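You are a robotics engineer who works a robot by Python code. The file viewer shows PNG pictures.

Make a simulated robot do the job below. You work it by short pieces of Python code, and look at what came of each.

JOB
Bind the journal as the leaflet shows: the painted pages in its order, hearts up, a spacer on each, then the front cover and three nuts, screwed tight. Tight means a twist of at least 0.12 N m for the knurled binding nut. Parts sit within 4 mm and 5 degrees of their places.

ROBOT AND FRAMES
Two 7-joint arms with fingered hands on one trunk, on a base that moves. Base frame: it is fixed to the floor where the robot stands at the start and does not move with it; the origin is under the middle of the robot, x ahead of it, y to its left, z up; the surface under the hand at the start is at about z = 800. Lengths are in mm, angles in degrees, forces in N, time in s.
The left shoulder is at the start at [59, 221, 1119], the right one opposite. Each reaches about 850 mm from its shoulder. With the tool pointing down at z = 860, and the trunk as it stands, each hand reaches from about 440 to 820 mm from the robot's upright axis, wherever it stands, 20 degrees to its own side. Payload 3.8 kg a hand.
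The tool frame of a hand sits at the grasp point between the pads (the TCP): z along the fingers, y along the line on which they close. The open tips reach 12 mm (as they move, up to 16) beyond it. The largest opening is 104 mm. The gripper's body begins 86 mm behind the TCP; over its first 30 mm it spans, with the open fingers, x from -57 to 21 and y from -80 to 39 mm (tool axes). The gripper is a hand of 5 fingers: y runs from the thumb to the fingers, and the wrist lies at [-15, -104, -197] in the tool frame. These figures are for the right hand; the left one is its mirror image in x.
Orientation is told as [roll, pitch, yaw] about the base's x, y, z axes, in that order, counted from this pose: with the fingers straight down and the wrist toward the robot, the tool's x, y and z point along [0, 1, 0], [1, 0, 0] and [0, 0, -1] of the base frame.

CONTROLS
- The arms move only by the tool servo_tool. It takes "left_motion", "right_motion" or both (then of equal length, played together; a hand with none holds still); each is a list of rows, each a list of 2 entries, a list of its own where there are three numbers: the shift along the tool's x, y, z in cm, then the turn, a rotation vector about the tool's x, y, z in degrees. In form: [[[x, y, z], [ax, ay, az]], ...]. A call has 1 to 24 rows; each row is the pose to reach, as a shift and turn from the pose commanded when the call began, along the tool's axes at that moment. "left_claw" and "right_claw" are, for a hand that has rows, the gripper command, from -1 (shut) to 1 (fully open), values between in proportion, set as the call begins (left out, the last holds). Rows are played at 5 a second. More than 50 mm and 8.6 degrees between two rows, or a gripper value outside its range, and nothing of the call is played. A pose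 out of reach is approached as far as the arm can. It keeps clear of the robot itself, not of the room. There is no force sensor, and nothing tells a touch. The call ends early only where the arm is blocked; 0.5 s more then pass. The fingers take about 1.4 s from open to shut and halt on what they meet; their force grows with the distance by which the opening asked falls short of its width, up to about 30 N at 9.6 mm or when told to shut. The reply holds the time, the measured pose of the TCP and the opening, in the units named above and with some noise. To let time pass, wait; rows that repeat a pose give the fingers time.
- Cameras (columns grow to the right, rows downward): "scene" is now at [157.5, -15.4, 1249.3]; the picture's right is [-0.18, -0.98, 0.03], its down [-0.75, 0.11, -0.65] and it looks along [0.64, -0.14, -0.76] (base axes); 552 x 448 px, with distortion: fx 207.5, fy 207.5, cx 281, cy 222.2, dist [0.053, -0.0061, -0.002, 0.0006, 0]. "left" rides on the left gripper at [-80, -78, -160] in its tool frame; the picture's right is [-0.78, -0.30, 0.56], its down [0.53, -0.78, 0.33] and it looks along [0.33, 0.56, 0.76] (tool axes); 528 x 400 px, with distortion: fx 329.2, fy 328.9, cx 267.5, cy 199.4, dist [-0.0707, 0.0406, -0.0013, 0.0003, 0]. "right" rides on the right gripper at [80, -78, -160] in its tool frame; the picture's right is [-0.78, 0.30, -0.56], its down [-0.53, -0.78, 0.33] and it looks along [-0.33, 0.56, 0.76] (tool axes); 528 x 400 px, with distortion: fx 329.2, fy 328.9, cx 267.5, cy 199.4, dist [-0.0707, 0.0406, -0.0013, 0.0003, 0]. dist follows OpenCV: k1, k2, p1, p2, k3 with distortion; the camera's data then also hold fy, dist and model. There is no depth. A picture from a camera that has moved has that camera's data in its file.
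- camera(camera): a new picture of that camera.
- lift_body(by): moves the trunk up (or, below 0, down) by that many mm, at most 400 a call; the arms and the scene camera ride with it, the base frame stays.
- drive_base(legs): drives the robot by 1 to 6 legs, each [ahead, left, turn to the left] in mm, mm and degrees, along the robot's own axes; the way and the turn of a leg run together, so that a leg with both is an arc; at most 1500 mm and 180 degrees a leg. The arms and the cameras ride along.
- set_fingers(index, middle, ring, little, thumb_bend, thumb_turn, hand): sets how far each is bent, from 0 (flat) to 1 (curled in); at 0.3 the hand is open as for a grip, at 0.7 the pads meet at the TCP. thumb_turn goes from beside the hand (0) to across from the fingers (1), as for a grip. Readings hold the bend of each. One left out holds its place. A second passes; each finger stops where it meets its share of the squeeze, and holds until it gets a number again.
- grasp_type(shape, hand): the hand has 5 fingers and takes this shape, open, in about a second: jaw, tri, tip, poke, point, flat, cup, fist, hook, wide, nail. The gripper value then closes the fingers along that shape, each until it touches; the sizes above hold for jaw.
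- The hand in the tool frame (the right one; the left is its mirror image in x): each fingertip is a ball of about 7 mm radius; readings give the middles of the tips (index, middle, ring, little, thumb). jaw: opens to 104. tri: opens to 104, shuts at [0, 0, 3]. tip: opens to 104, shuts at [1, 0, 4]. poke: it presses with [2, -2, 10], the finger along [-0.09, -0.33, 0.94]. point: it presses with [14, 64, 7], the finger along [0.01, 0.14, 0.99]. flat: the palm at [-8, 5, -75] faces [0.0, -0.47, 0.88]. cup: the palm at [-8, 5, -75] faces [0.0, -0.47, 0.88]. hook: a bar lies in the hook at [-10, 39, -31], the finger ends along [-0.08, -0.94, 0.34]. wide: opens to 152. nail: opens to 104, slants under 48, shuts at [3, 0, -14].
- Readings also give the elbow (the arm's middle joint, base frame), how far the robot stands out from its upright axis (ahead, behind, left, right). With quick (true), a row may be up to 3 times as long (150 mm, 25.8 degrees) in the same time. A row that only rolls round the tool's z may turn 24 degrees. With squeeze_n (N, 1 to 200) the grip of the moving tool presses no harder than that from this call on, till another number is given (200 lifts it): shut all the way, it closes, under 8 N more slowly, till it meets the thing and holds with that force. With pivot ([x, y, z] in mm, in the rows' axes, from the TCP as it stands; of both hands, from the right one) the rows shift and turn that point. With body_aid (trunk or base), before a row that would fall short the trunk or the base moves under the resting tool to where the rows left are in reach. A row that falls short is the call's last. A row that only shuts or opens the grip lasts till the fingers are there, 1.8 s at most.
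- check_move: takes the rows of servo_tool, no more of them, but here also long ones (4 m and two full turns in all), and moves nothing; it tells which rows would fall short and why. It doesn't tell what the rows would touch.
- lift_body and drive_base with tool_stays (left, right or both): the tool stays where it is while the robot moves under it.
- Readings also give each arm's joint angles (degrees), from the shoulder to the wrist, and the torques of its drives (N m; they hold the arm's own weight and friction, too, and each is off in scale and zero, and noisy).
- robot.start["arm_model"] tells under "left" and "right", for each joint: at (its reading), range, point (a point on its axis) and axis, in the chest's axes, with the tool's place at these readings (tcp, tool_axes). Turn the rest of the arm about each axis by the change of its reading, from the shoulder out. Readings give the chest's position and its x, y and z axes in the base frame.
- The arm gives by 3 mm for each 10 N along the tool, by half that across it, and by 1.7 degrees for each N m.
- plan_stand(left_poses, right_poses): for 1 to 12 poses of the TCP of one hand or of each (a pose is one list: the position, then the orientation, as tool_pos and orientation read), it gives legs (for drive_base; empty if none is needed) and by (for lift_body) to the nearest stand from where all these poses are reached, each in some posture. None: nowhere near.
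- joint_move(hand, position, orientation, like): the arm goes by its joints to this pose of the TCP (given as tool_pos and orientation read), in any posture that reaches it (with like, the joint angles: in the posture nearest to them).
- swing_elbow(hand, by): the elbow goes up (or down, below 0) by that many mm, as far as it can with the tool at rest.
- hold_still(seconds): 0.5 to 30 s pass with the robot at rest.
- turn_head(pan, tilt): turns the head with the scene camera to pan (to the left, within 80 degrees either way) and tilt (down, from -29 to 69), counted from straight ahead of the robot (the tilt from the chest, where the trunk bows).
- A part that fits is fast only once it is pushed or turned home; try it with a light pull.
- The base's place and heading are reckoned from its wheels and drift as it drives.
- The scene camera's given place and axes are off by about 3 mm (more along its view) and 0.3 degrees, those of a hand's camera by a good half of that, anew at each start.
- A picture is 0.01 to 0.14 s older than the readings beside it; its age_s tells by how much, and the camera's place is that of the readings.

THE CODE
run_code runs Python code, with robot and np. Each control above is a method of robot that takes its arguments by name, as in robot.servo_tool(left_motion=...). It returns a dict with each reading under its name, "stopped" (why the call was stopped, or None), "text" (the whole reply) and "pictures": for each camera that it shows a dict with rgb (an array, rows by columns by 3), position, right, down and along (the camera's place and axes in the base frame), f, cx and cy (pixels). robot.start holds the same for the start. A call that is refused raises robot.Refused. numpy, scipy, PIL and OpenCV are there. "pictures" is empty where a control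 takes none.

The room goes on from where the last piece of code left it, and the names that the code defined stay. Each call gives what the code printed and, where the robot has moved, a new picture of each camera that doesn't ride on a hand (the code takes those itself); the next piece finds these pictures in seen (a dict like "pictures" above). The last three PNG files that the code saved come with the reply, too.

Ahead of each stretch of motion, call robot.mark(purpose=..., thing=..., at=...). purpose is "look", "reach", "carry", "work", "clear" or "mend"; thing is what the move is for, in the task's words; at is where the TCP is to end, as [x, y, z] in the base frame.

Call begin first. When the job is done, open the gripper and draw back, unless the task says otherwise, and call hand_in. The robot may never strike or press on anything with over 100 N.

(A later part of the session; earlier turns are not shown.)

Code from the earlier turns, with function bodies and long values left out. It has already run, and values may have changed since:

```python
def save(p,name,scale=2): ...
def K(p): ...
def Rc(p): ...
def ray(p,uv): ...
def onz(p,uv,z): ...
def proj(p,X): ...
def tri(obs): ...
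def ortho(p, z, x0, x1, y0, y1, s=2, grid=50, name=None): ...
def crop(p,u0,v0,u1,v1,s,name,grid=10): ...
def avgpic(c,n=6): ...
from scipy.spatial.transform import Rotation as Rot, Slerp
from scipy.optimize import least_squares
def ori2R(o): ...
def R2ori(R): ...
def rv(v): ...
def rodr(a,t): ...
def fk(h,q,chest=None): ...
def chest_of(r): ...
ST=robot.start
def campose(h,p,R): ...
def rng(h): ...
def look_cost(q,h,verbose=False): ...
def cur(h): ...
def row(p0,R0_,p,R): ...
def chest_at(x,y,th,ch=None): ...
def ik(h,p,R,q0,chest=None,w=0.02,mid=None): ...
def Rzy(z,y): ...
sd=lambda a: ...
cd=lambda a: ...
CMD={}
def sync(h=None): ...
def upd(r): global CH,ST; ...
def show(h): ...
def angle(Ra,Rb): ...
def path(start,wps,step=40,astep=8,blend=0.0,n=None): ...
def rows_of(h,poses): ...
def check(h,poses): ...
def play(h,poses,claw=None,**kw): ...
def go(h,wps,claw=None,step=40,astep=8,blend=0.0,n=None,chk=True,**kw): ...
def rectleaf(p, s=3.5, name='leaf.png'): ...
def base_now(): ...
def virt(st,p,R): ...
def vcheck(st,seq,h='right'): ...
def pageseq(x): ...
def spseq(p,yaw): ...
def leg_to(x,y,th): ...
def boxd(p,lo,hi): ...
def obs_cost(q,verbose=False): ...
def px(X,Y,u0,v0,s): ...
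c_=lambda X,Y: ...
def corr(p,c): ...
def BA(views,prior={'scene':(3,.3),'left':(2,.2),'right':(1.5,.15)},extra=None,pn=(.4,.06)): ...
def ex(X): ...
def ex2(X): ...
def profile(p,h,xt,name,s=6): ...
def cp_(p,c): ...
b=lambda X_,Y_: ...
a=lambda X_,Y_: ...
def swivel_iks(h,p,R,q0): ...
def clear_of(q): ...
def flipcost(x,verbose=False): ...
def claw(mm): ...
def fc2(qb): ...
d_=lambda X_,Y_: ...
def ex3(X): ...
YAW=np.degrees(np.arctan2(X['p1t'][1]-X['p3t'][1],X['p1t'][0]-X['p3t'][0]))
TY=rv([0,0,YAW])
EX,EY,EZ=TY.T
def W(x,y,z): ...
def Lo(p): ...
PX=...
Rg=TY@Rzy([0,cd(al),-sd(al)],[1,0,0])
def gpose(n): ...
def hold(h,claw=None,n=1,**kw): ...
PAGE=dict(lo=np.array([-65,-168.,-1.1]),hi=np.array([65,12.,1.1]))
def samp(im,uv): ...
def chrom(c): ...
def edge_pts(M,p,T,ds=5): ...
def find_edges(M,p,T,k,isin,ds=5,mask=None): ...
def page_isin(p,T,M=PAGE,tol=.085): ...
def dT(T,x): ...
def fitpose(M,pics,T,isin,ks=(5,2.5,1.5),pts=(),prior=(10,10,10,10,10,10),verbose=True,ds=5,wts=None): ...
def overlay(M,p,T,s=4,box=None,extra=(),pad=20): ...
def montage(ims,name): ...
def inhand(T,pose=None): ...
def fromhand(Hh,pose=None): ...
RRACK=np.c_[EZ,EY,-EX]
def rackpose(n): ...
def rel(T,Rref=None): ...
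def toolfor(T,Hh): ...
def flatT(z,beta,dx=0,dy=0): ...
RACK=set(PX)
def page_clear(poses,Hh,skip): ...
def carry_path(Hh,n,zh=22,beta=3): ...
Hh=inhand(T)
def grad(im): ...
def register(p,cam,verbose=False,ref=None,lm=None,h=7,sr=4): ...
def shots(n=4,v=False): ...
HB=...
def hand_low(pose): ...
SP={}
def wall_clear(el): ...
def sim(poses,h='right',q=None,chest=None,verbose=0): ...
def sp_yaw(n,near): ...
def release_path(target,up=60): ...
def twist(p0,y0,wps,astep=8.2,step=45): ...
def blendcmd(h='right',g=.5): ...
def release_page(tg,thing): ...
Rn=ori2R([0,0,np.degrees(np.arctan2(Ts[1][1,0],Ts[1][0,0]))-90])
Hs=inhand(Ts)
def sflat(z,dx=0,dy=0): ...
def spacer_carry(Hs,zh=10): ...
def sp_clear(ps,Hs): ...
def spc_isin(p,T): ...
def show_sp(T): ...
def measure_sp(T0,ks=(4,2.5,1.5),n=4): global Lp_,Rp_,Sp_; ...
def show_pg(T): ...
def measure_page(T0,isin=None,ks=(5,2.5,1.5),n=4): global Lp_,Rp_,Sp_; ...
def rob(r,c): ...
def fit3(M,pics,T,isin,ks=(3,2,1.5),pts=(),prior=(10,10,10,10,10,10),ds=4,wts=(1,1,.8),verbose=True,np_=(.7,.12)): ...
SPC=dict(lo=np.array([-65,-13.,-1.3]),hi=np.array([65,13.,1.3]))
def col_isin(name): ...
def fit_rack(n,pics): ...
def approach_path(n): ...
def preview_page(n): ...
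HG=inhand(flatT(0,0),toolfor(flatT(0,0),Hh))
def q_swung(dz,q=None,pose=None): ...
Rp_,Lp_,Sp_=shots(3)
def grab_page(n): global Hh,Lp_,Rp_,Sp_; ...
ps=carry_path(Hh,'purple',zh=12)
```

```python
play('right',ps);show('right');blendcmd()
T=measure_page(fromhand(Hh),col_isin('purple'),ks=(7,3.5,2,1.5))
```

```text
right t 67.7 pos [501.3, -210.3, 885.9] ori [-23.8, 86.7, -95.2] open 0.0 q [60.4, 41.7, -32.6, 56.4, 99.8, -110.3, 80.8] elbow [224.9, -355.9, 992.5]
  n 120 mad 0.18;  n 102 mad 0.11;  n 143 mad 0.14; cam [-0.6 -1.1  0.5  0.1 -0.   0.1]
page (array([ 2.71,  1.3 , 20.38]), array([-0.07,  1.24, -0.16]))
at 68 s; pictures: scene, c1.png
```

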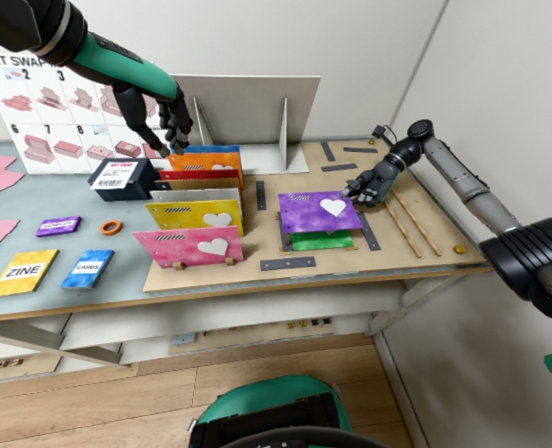

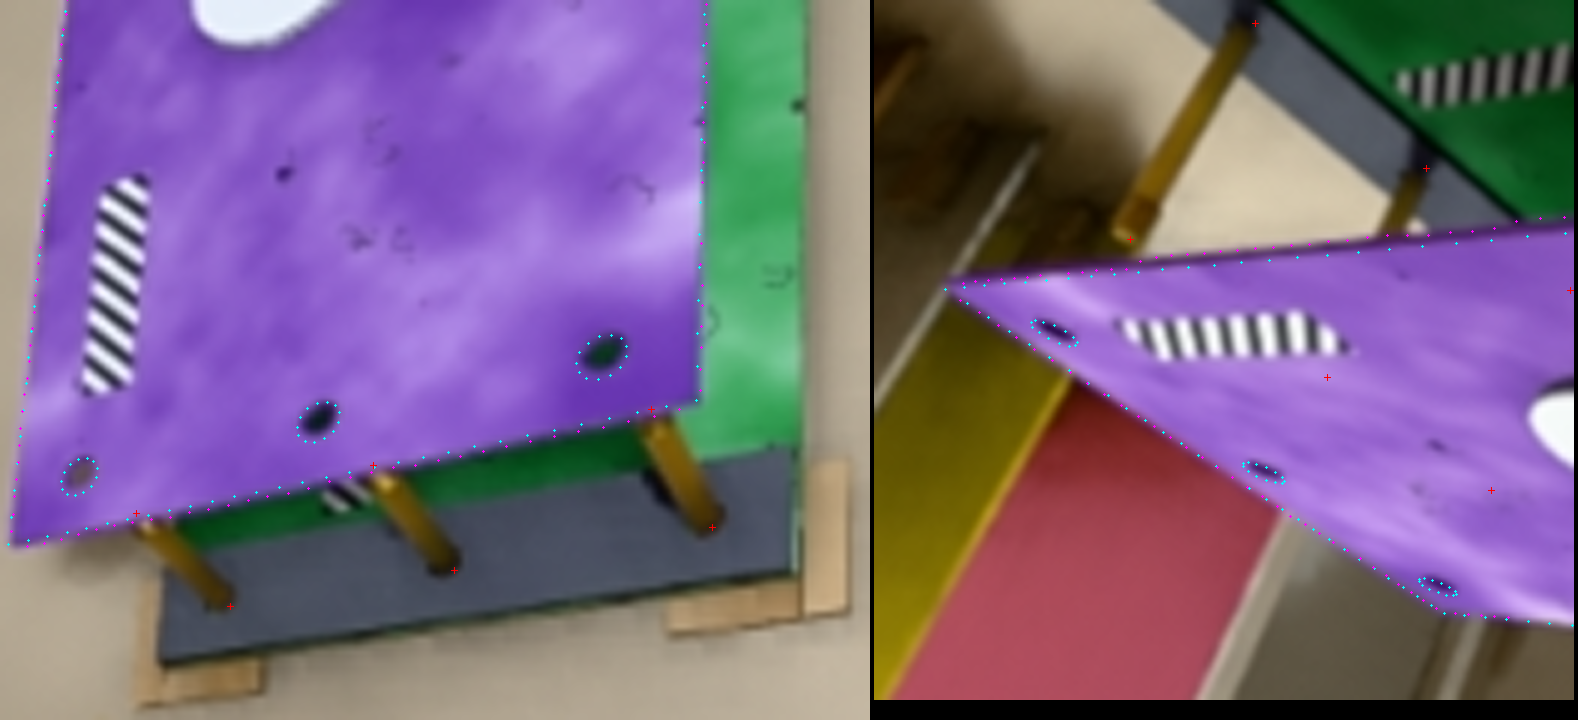

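```python
PAGE=dict(lo=np.array([-65,-167.5,-1.1]),hi=np.array([65,12.5,1.1]))
def thread_page(T,n,isin=None,M=None):
    isin=isin or col_isin(n)
    Hc=inhand(T,CMD['right']);go('right',[toolfor(flatT(5,3),Hc)],step=9,astep=2,chk=False)
    T=measure_page(fromhand(Hc,CMD['right']),isin);l,a_=rel(T)
    if max(abs(l[0]),abs(l[1]))>2 or abs(a_[2])>1 or l[2]<1.8: print('not threading');return T,False
    Hc=inhand(T,CMD['right']);play('right',[toolfor(flatT(z,3),Hc) for z in (l[2]-1,0,-3,-7)]);show('right')
    T=measure_page(fromhand(Hc,CMD['right']),isin);l,a_=rel(T);return T,l[2]<-5 and abs(a_[1])<1.5
T=fit3(PAGE,[Rp_,Lp_,Sp_],T,col_isin('purple'))
T,ok=thread_page(T,'purple');print(ok)
```

```text
n 118 mad 0.17;  n 102 mad 0.11;  n 143 mad 0.14; cam [-0.5 -1.1  0.4  0.1 -0.   0.1]
right t 68.4 pos [499.5, -210.7, 879.9] ori [-11.3, 83.9, -82.7] open 0.0 q [59.3, 42.9, -33.0, 59.4, 98.4, -108.8, 81.4] elbow [219.3, -361.4, 995.1]
  n 120 mad 0.14;  n 105 mad 0.11;  n 140 mad 0.13; cam [ 0.5 -0.2 -0.5 -0.1  0.1  0.1]
page (array([ 0.41, -0.15,  5.48]), array([-2.56, -0.2 , -0.11]))
right t 69.4 pos [498.1, -210.5, 867.5] ori [-13.1, 83.4, -84.1] open 0.0 q [59.0, 42.3, -33.5, 58.3, 97.4, -108.5, 79.9] elbow [219.2, -355.9, 986.6]
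  n 104 mad 0.11;  n 107 mad 0.11;  n 135 mad 0.14; cam [-0.2 -0.9  0.3  0.1  0.1  0.1]
page (array([-1.51, -0.07,  1.8 ]), array([ 0.25, -0.04,  0.06]))
False
at 69 s; pictures: scene, c1.png
```

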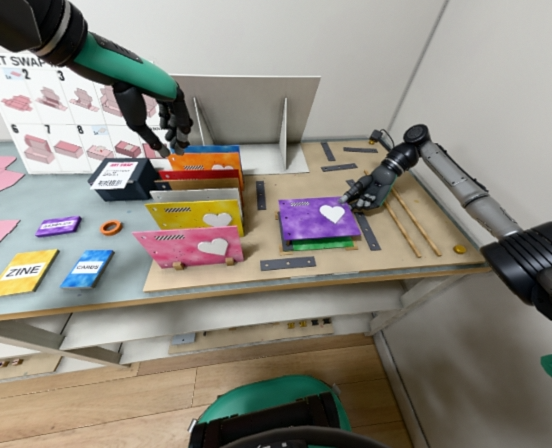

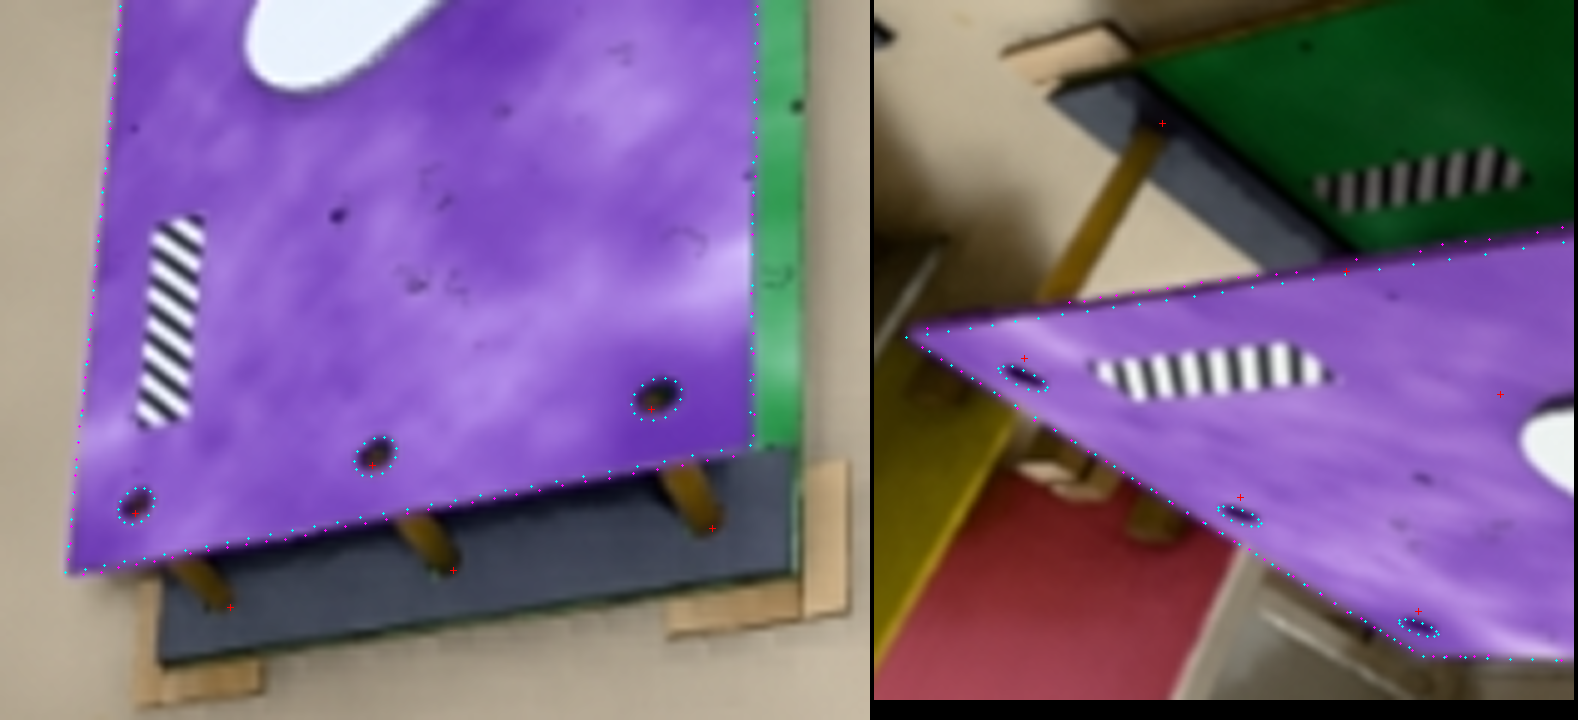

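```python
p0,R_=CMD['right']
play('right',[(p0+EX*1.0+EZ*1.5,R_),(p0+EX*2.0+EZ*1.5,R_),(p0+EX*2.0-EZ*2,R_)]);show('right')
T=measure_page(T,col_isin('purple'),ks=(8,4,2,1.5))
```

```text
right t 70.4 pos [501.0, -210.6, 865.2] ori [-12.6, 83.4, -83.6] open 0.0 q [59.6, 41.8, -33.8, 56.9, 96.9, -108.5, 79.1] elbow [221.2, -355.7, 990.4]
  n 100 mad 0.18;  n 109 mad 0.09;  n 140 mad 0.17; cam [-0.  -0.6 -0.4 -0.   0.   0.1]
page (array([ 1.57, -1.02, -6.45]), array([-1.61, -0.64,  0.09]))
at 70 s; pictures: scene, c1.png
```

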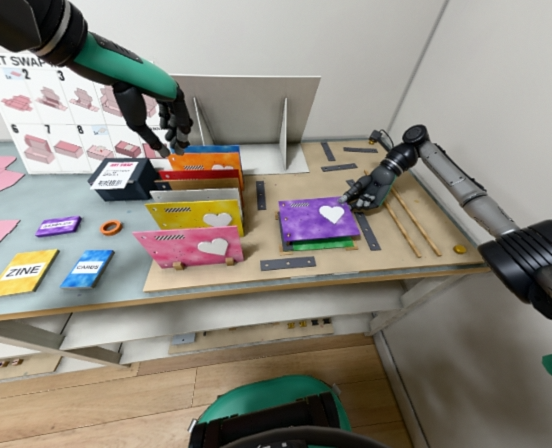

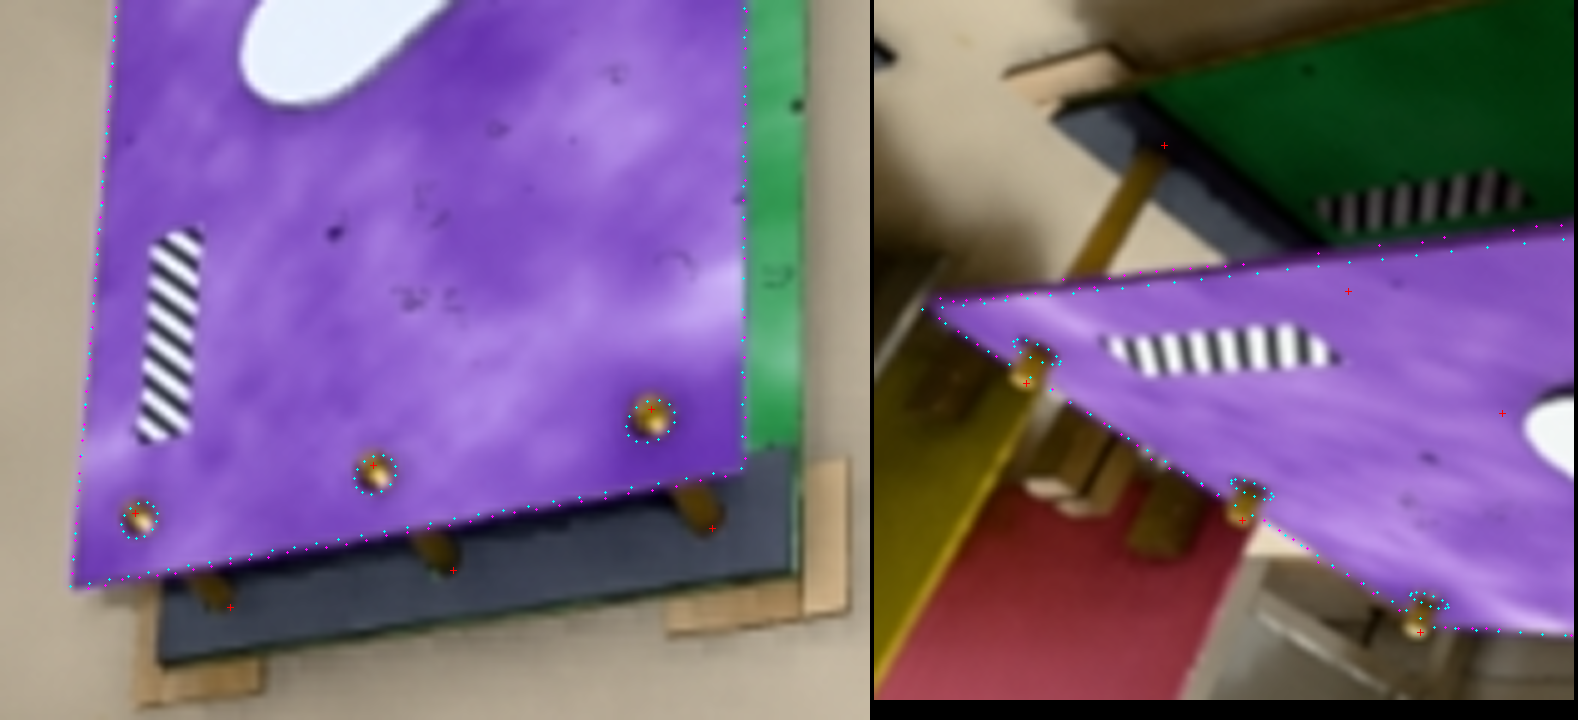

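```python
AIM=dict(dx=.5,dy=-.2)
def hand_gap(pose,zpage):
    L=Lo(pose[0]+HB[:,:3]@pose[1].T);return min((boxd(L,[-65,-168,-80],[65,13,zpage])-HB[:,3]).min(),(L[:,2]-HB[:,3]).min()+50.5)
def lower_page(T,ztop,isin):
    Hc=inhand(T,CMD['right']);l,a_=rel(T);ze=ztop+4.5
    for b_ in np.arange(4,16,.5):
        if hand_gap(toolfor(flatT(ze,b_,**AIM),Hc),ztop-2.7)>6.5: break
    n=max(2,int(np.ceil((l[2]-ze)/8)));fr=np.linspace(0,1,n+1)[1:]**.85
    ps=[toolfor(flatT(l[2]+(ze-l[2])*f,-a_[0]+(b_+a_[0])*f,**AIM),Hc) for f in fr];print('beta',b_,check('right',ps))
    play('right',ps);show('right');return measure_page(fromhand(Hc,CMD['right']),isin)
T=lower_page(T,-46.6,col_isin('purple'))
for n,near in [('D',-90),('A',0),('E',-90),('F',0),('B',90),('B',-90)]:
    y_=sp_yaw(n,near);tg=(np.r_[SP[n][0][:2],870],ori2R([0,0,y_]))
    ps=release_path(tg);ps2=ps+[(tg[0]-EZ*62,tg[1]),tg]+twist(tg[0],y_,[(W(0,0,10),YAW+90)])+[(W(0,0,-45),ori2R([0,0,YAW+90]))]
    print(n,round(y_),len(ps),len(ps2),check('right',ps2)[:150]);sim(ps2)
```

```text
beta 9.0 every row is in reach
right t 71.8 pos [501.6, -206.7, 849.5] ori [-21.4, 75.9, -92.5] open 0.0 q [60.1, 41.9, -36.6, 60.0, 92.2, -107.5, 83.2] elbow [222.2, -356.1, 991.8]
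  n 116 mad 0.33;  n 114 mad 0.16;  n 142 mad 0.2; cam [-0.  -1.4 -1.1  0.  -0.1  0.2]
page (array([  0.86,   1.26, -40.75]), array([-8.99,  0.1 ,  0.08]))
D -94 14 39 every row is in reach
sim: wall 51 err 0.0 min|j6| 69.0 margin [73. 64. 52. 13. 72.  1. 29.] end [ 55.  41. -48.  98.  85. -75. -46.] [ 211. -349.  966.]
A -5 17 32 every row is in reach
sim: wall 66 err 0.0 min|j6| 64.0 margin [102.  64.  77.   3.  70.   5.  90.] end [ 63.  46. -59.  98.  91. -69. -46.] [ 218. -365.  997.]
E -82 14 38 every row is in reach
sim: wall 47 err 0.0 min|j6| 58.0 margin [92. 64. 81. 30. 66.  5. 66.] end [ 68.  48. -66.  98.  95. -65. -46.] [ 222. -371. 1014.]
F 2 18 32 every row is in reach
sim: wall 96 err 0.0 min|j6| 51.0 margin [80. 48. 92. 17. 72.  5. 90.] end [ 60.  44. -55.  98.  89. -71. -46.] [ 216. -360.  986.]
B 86 25 32 every row is in reach
sim: wall 117 err 0.0 min|j6| 78.0 margin [ 90.  32. 100.  37.  72.   5.  90.] end [ 51.  38. -42.  98.  81. -79. -46.] [ 207. -338.  949.]
B -94 14 39 right hand would fall short: row 8, 9 (row 8: the arm is stretched; short by 40.0 mm and 5.0 degrees; another posture of the arm reaches the last pose
sim: wall 117 err 11.6 min|j6| 94.0 margin [76.  0. 72.  4. 72.  1. 47.] end [  34.   -5.    0.   98.   36. -114.  -67.] [ 182. -150.  865.]
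at 72 s; pictures: scene, c1.png
```

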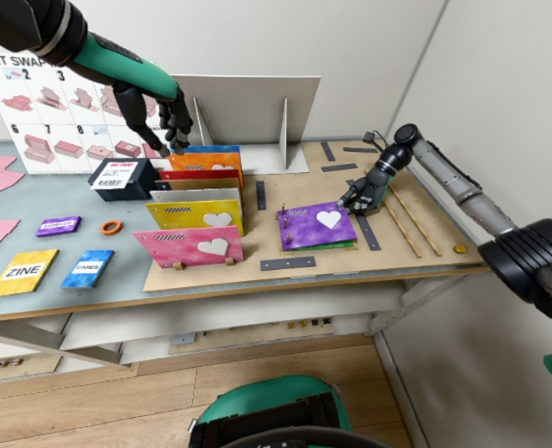

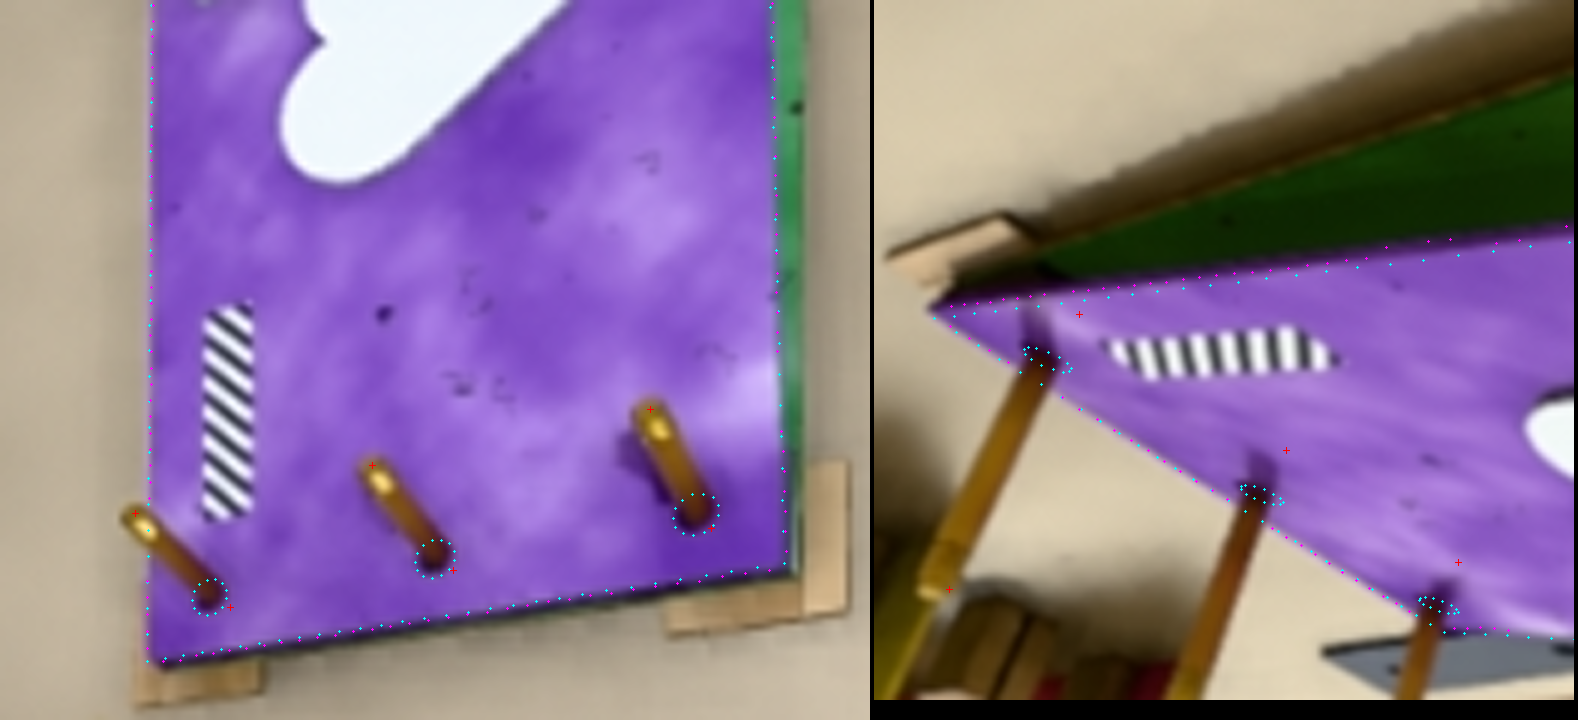

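```python
def fit_sp_table(n,p):
    T=fit3(SPC,[p],SP[n],spc_isin,ks=(8,4,2,1.5),prior=(8,8,.7,.01,.01,5),ds=3,np_=(.01,.001));return T
for n in SP: SP[n]=(np.r_[SP[n][0][:2],813.0],SP[n][1])
def over_spacer(n,near,off=0,side=0):
    """nail shape, measure, come down to 8 mm above the mat"""
    global Rp_,Rn,SPT
    robot.mark(purpose='reach',thing='a spacer',at=np.r_[SP[n][0][:2],808].tolist())
    upd(robot.grasp_type(shape='nail',hand='right'))
    Rp_=cp_(avgpic('right',3),'right');SP[n]=fit_sp_table(n,Rp_);print(SP[n][0])
    Rn=ori2R([0,0,sp_yaw(n,near)]);pg=SP[n][0]+Rn@np.array([-2+off,.8+side,0]);p0=CMD['right'][0]
    ps=[(np.r_[pg[:2]+(p0[:2]-pg[:2])*max(0,1-(i+1)/3),z],Rn) for i,z in enumerate(np.interp(np.arange(1,9),[0,6,8],[p0[2],822,816]))]
    play('right',ps,claw=claw(35),squeeze_n=200);show('right')
    Rp_=cp_(avgpic('right',3),'right');SPT=fit_sp_table(n,Rp_);h=inhand(SPT);print('in tool',h[0],ST['right_fingertips'][0],ST['right_fingertips'][4])
    montage([overlay(SPC,Rp_,SPT,4,box=(120,140,380,390))],'c2.png')
def pick_spacer(n,near,off=0,side=0):
    global Rp_,Hs
    h=inhand(SPT)[0];ft=np.array(ST['right_fingertips']);mid=(ft[0]+ft[4])/2
    zc=CMD['right'][0][2]+h[2]+4.5-1.8   # nails stand when the spacer's middle is at tool z=-4.5
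    pg=CMD['right'][0]+Rn@np.array([h[0]-2+off,h[1]-mid[1]+side,0]);pg[2]=zc;print('zc',zc)
    play('right',[(pg+EZ*4,Rn),(pg,Rn)]);print(cur('right')[0],ST['right_joint torques'])
    play('right',[(pg,Rn)],claw=-1,squeeze_n=5)
    robot.mark(purpose='carry',thing='a spacer',at=W(0,0,-40).tolist())
    play('right',[(pg+EZ*k,Rn) for k in(8,16,24)]);show('right');blendcmd()
    Rp_=cp_(avgpic('right',3),'right');R_nom=np.array([[1,0,0],[0,-1,0],[0,0,-1.]])
    T=fit3(SPC,[Rp_],fromhand((np.array([2-off,-1.5,-6.]),R_nom)),spc_isin,ks=(10,5,2.5,1.5),prior=(4,3,1.5,1,4,3),ds=3,np_=(.01,.001));Hs=inhand(T)
    print('held',Hs[0],np.degrees(Rot.from_matrix(R_nom.T@Hs[1]).as_rotvec()));montage([overlay(SPC,Rp_,T,4,box=(120,140,380,390))],'c2.png')
tg=(np.r_[SP['D'][0][:2],868],ori2R([0,0,sp_yaw('D',-90)]))
release_page(tg,'the purple page');RACK.discard('purple')
over_spacer('D',-90)
```

```text
right t 75.5 pos [437.3, -270.8, 868.3] ori [0.3, -0.2, -94.1] open 9.1 q [94.5, 58.6, -92.2, 112.0, 63.1, -115.3, 143.2] elbow [209.7, -407.4, 1097.9]
  n 76 mad 0.11; cam [-0.  0.  0. -0. -0. -0.]
[ 436.18 -270.46  813.81]
right t 79.2 pos [434.6, -270.6, 816.3] ori [0.0, -0.1, -96.7] open 35.3 q [88.5, 56.9, -93.7, 108.9, 60.1, -111.1, 147.0] elbow [212.2, -403.6, 1076.4]
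  n 41 mad 0.22; cam [-0.  0.  0.  0. -0.  0.]
in tool [1.07 0.51 2.49] [1.5, 25.3, -13.4] [1.7, -25.2, -14.9]
at 79 s; pictures: scene, c2.png
```

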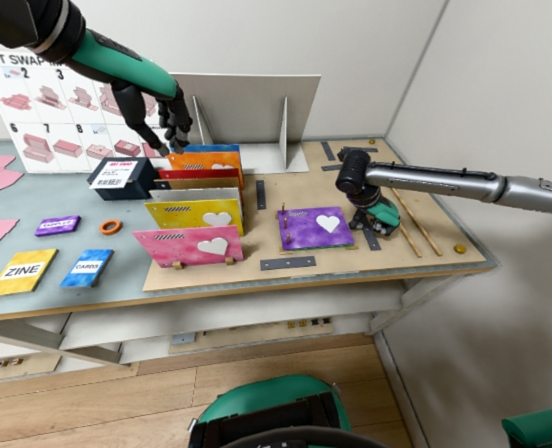

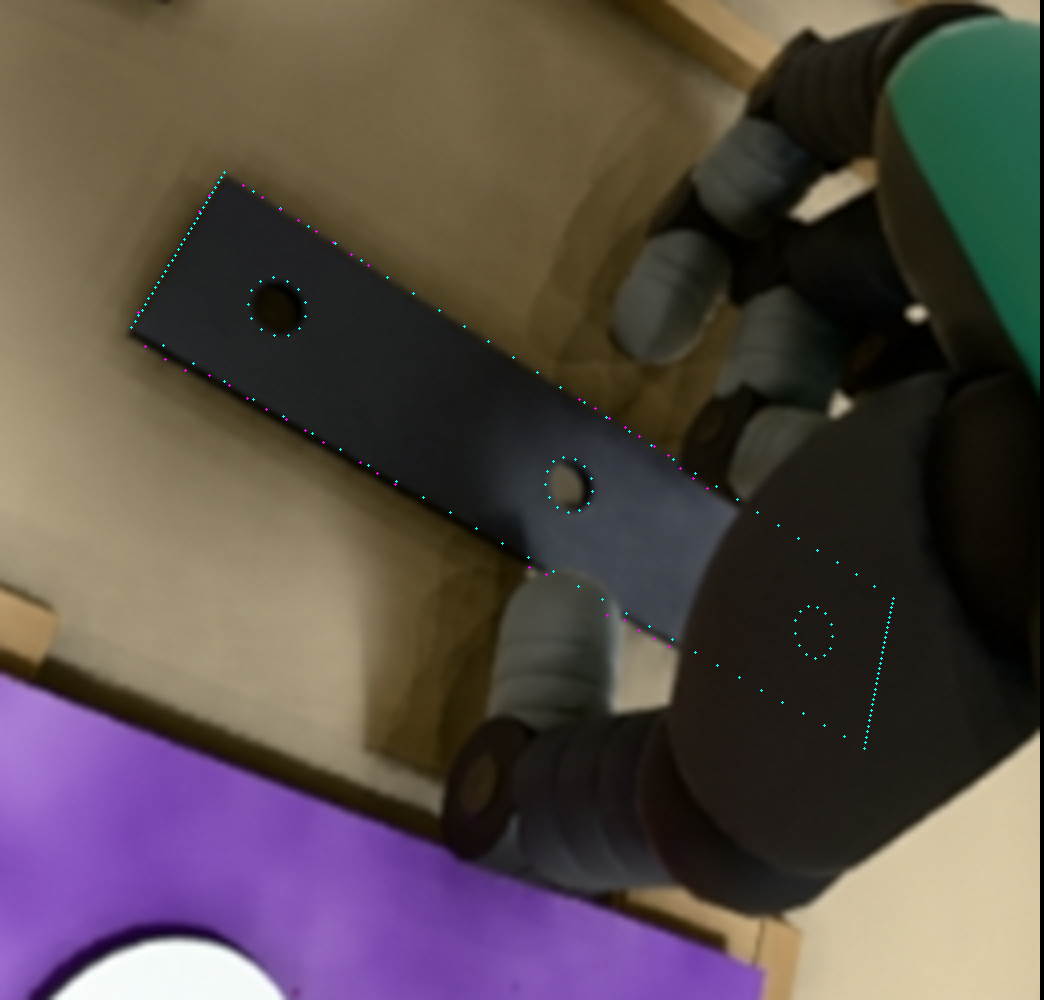

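```python
print(np.degrees(Rot.from_matrix(SPT[1]).as_rotvec()),np.degrees(Rot.from_matrix(SP['D'][1]).as_rotvec()))
def square(n,near):
    global Rn
    SP[n]=SPT;Rn=ori2R([0,0,sp_yaw(n,near)])
square('D',-90);pick_spacer('D',-90)
ps=spacer_carry(Hs,zh=9);print(len(ps),sp_clear(ps,Hs),R2ori(ps[-1][1]),check('right',ps));sim(ps);
```

```text
[-0.   -0.   -6.85] [-0.   -0.   -6.88]
zc 821.1881093454257
[ 433.9 -270.9  820.8] [9.34, 1.81, 8.41, 0.64, -0.37, -0.51, 0.2]
right t 83.1 pos [434.6, -273.2, 846.1] ori [0.1, -0.1, -96.7] open 0.2 q [92.4, 58.0, -93.2, 110.6, 62.8, -113.8, 146.0] elbow [209.1, -402.8, 1093.5]
  n 9 mad 0.21; cam [-0.  0. -0. -0. -0.  0.]
held [ 2.15 -0.21 -6.13] [ 0.01  0.33 -0.01]
24 8.999999999999886 [ 0.33 -0.01 85.73] right hand would fall short: row 24 (row 24: joint 3, 7 at its end (1 is at the shoulder); short by 5.0 mm and 144.0 degrees; another posture of the arm reaches the last pose; with body_aid the robot looks for a place from which the rows are in reach)
sim: wall 36 err 0.0 min|j6| 58.0 margin [79. 71. 56. 13. 66.  1. 32.] end [ 74.  48. -65. 100.  98. -69. -43.] [ 230. -373. 1032.]
at 83 s; pictures: scene, c2.png
```

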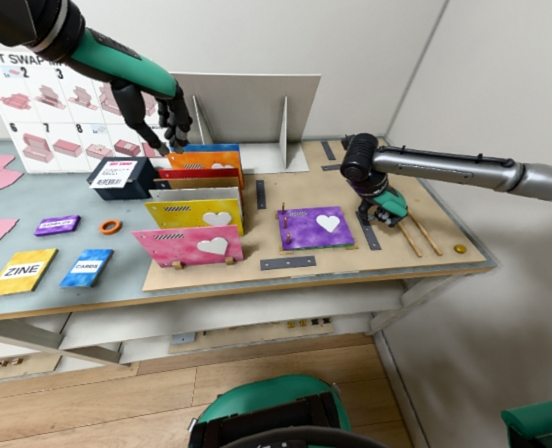

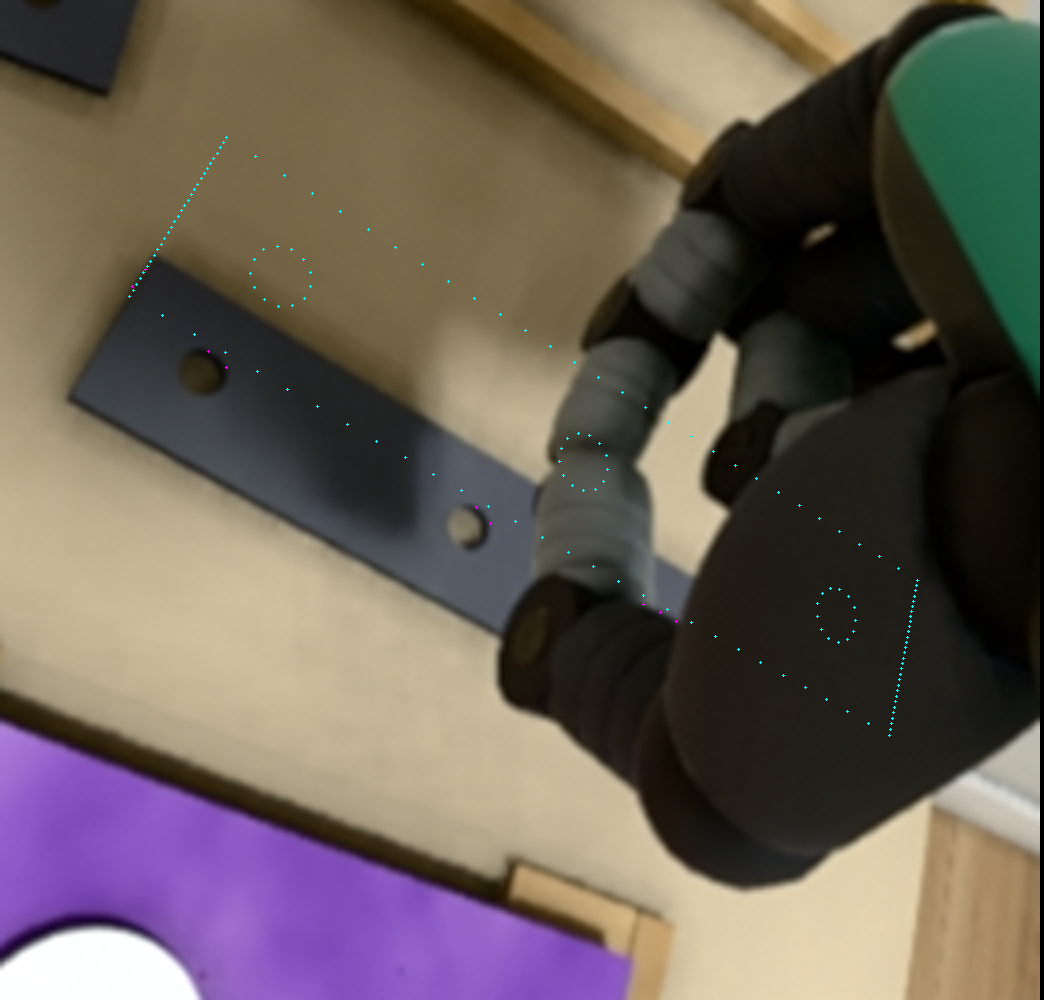

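```python
def rows_of(h,poses):
    out=[];prev=np.zeros(3)
    for p,R in poses:
        r=row(*CMD[h],p,R);v=np.array(r[1]);nv=np.linalg.norm(v)
        if nv>90:
            v2=v-360*v/nv
            if np.linalg.norm(v2-prev)<np.linalg.norm(v-prev): v=v2
        prev=v;out.append([r[0],v.tolist()])
    return out
RNOM=np.array([[1,0,0],[0,-1,0],[0,0,-1.]])
def pick_spacer(n,near,off=0,side=0):
    global Rp_,Hs
    square(n,near)
    h=inhand(SPT)[0];ft=np.array(ST['right_fingertips']);mid=(ft[0]+ft[4])/2
    zc=CMD['right'][0][2]-(h[2]+4.5)-1.8   # nails stand when the spacer's middle is at tool z=-4.5
    pg=CMD['right'][0]+Rn@np.array([h[0]-2+off,h[1]-mid[1]+side,0]);pg[2]=zc;print('zc',zc);assert 803<zc<811
    play('right',[(pg+EZ*4,Rn),(pg,Rn)]);print(cur('right')[0],ST['right_joint torques'])
    play('right',[(pg,Rn)],claw=-1,squeeze_n=5);print('open',ST['right_opening'])
    if ST['right_opening']<12: print('missed');return False
    robot.mark(purpose='carry',thing='a spacer',at=W(0,0,-40).tolist())
    play('right',[(pg+EZ*k,Rn) for k in(8,16,24)]);show('right');blendcmd()
    Rp_=cp_(avgpic('right',3),'right')
    T=fit3(SPC,[Rp_],fromhand((np.array([2-off,-1.5,-6.]),RNOM)),spc_isin,ks=(10,5,2.5,1.5),prior=(4,3,1.5,1,4,3),ds=3,np_=(.01,.001));Hs=inhand(T)
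    print('held',Hs[0],np.degrees(Rot.from_matrix(RNOM.T@Hs[1]).as_rotvec()));montage([overlay(SPC,Rp_,T,4,box=(120,140,380,390))],'c2.png');return ST['right_opening']>12
robot.mark(purpose='mend',thing='a spacer',at=np.r_[SP['D'][0][:2],808].tolist())
pg=SP['D'][0]+Rn@np.array([-2,0,0])
play('right',[(np.r_[pg[:2],z],Rn) for z in (841,836,831,826,822,819,816)],claw=claw(35),squeeze_n=200);show('right')
Rp_=cp_(avgpic('right',3),'right');SPT=fit_sp_table('D',Rp_);print(inhand(SPT)[0])
if 32<ST['right_opening']<38:
    ok=pick_spacer('D',-90)
    ps=spacer_carry(Hs,zh=9);print(len(ps),sp_clear(ps,Hs),R2ori(ps[-1][1]),check('right',ps));sim(ps);
```

```text
right t 84.8 pos [433.1, -269.4, 815.9] ori [0.0, -0.1, -96.7] open 35.2 q [89.1, 57.0, -94.3, 109.3, 60.5, -111.0, 147.4] elbow [212.7, -401.1, 1079.5]
  n 32 mad 0.06; cam [-0.  0.  0. -0. -0.  0.]
[1.39 0.69 1.94]
zc 807.7592798619866
[ 432.4 -270.8  806.8] [8.63, 2.17, 7.82, 0.96, -0.03, -0.31, 0.12]
open 20.7
right t 88.3 pos [433.1, -271.2, 832.0] ori [-0.3, 0.1, -96.6] open 20.5 q [90.0, 57.7, -92.7, 110.1, 61.6, -113.0, 146.3] elbow [210.8, -405.5, 1080.1]
  n 38 mad 0.07; cam [ 0.  0. -0.  0.  0.  0.]
held [ 1.36  0.33 -5.23] [ 0.45  2.17 -0.36]
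24 8.999999999999773 [ 2.17 -0.46 86.07] every row is in reach
sim: wall 31 err 0.0 min|j6| 53.0 margin [80. 72. 56. 13. 58.  2. 31.] end [ 83.  49. -76.  98. 106. -65. -45.] [ 235. -377. 1060.]
at 88 s; pictures: scene, c2.png
```

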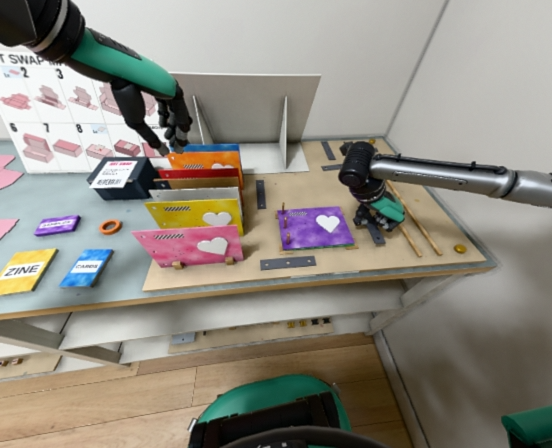

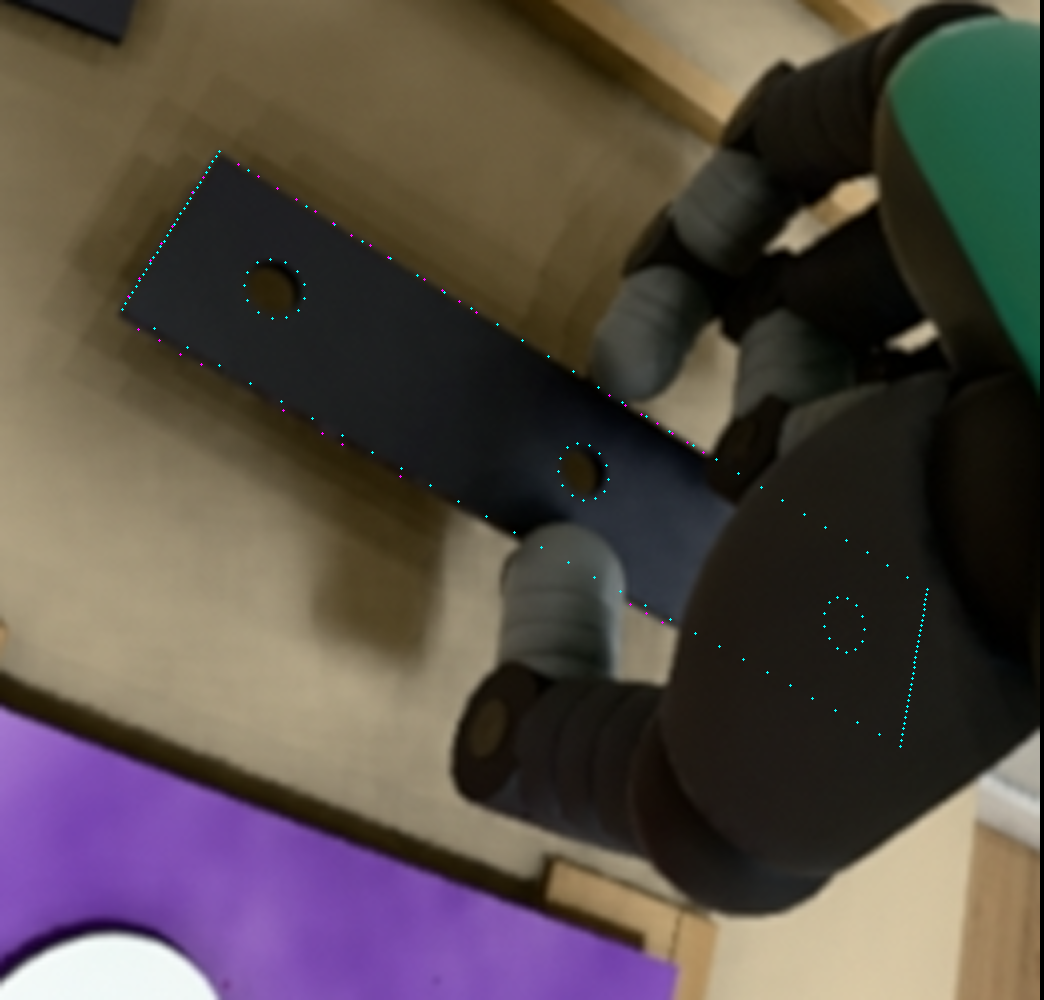

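```python
RSP=TY@rv([0,0,180])
def unroll(T):
    a_=np.degrees(Rot.from_matrix(RSP.T@T[1]).as_rotvec());return (T[0],RSP@rv([0,a_[1],a_[2]]))
def thread_spacer(Ts):
    l,a_=rel(Ts,RSP);Hc=inhand(unroll(Ts),CMD['right'])
    play('right',[toolfor(sflat(z,**AIM),Hc) for z in (max(l[2]-2,8),7,4.5)])
    Ts=measure_sp(fromhand(Hc,CMD['right']));l,a_=rel(Ts,RSP)
    if max(abs(l[0]-.5),abs(l[1]))>2 or abs(a_[2])>1.2 or abs(a_[1])>1.5: print('not threading');return Ts,False
    Hc=inhand(unroll(Ts),CMD['right']);play('right',[toolfor(sflat(z,**AIM),Hc) for z in (l[2]-1.5,.5,-2.5)])
    Ts=measure_sp(fromhand(Hc,CMD['right']));l,a_=rel(Ts,RSP);print(Lo(CMD['right'][0]),Lo(cur('right')[0]))
    return Ts,l[2]<-.3 and abs(a_[1])<1.5
ps=spacer_carry(Hs,zh=12);play('right',ps);show('right');blendcmd()
Ts=measure_sp(fromhand(Hs))
Ts,ok=thread_spacer(Ts);print(ok)
```

```text
right t 93.4 pos [467.2, -52.2, 873.2] ori [2.3, -0.6, 86.0] open 20.0 q [94.5, 50.8, -90.3, 99.1, 113.8, -59.0, -46.4] elbow [237.7, -383.2, 1095.4]
  n 56 mad 0.09;  n 69 mad 0.28;  n 65 mad 0.15; cam [-1.   0.7 -1.1 -0.1 -0.1  0. ]
spacer (array([-2.65, -0.71, 13.38]), array([0.11, 4.09, 0.61]))
  n 56 mad 0.08;  n 66 mad 0.2;  n 64 mad 0.19; cam [-0.6  0.4 -0.7 -0.  -0.1 -0. ]
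spacer (array([ 1.32, -0.98,  4.15]), array([-0.58,  0.01,  0.26]))
  n 55 mad 0.12;  n 67 mad 0.23;  n 64 mad 0.16; cam [-0.6  0.1 -0.9  0.  -0.1 -0. ]
spacer (array([ 0.94, -0.94, -3.25]), array([ 0.05, -4.52,  0.16]))
[ 2.63  1.44 -8.55] [ 1.84 -1.03 -8.61]
False
at 96 s; pictures: scene, c1.png
```

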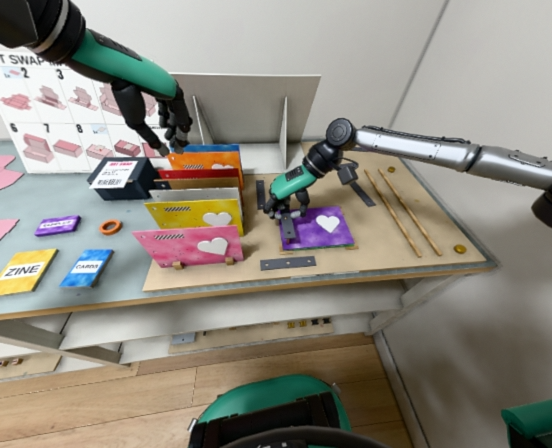

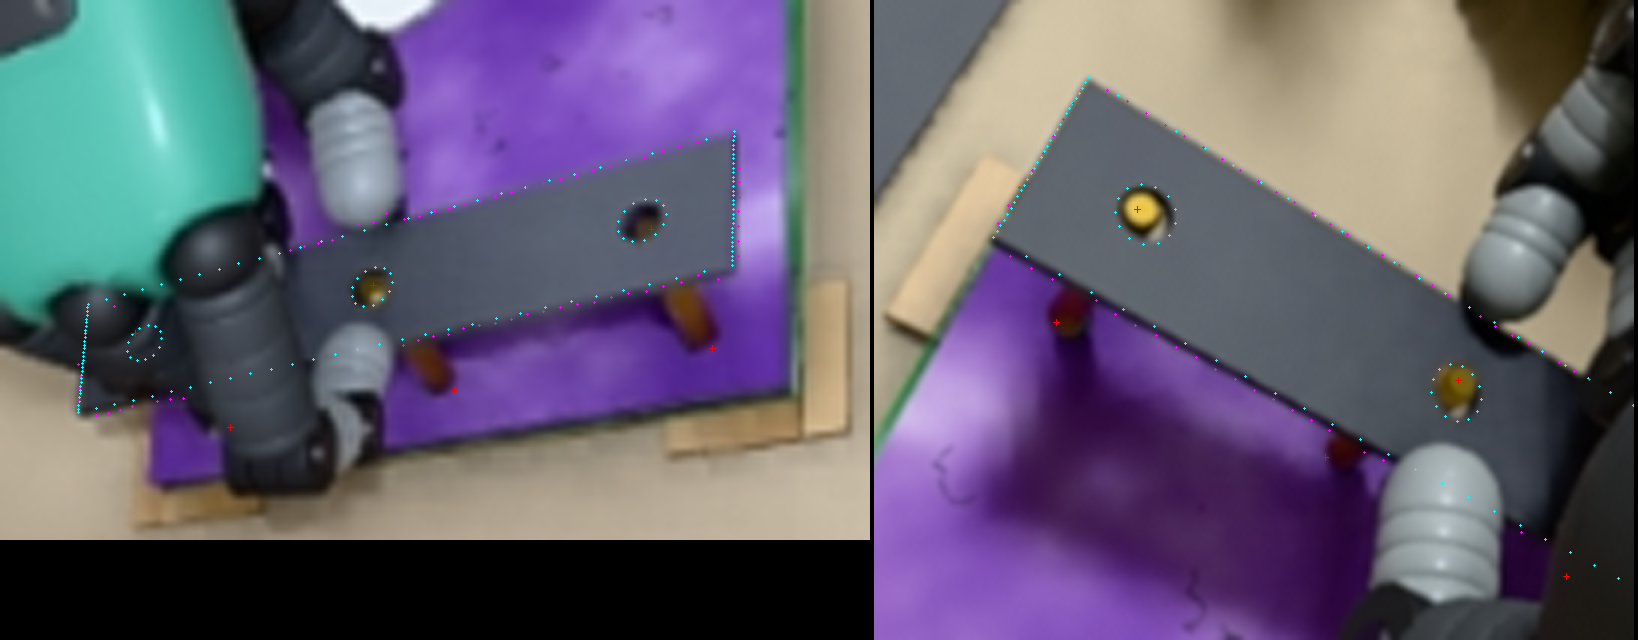

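```python
AIM=dict(dx=.2,dy=0.)
p0,R_=CMD['right'];d=TY@np.array([-.8,1.2,0])
play('right',[(p0+d,R_),(p0+d-EZ*2,R_)])
Ts=measure_sp(Ts,ks=(6,3,2,1.5));print(Lo(CMD['right'][0]),Lo(cur('right')[0]))
```

```text
n 53 mad 0.11;  n 69 mad 0.24;  n 66 mad 0.19; cam [-1.  -0.1 -1.   0.  -0.1 -0. ]
spacer (array([ 0.34,  0.92, -4.46]), array([ 0.03,  0.08, -0.01]))
[  1.83   2.64 -10.55] [  2.26   2.71 -10.71]
at 96 s; pictures: scene, c1.png
```

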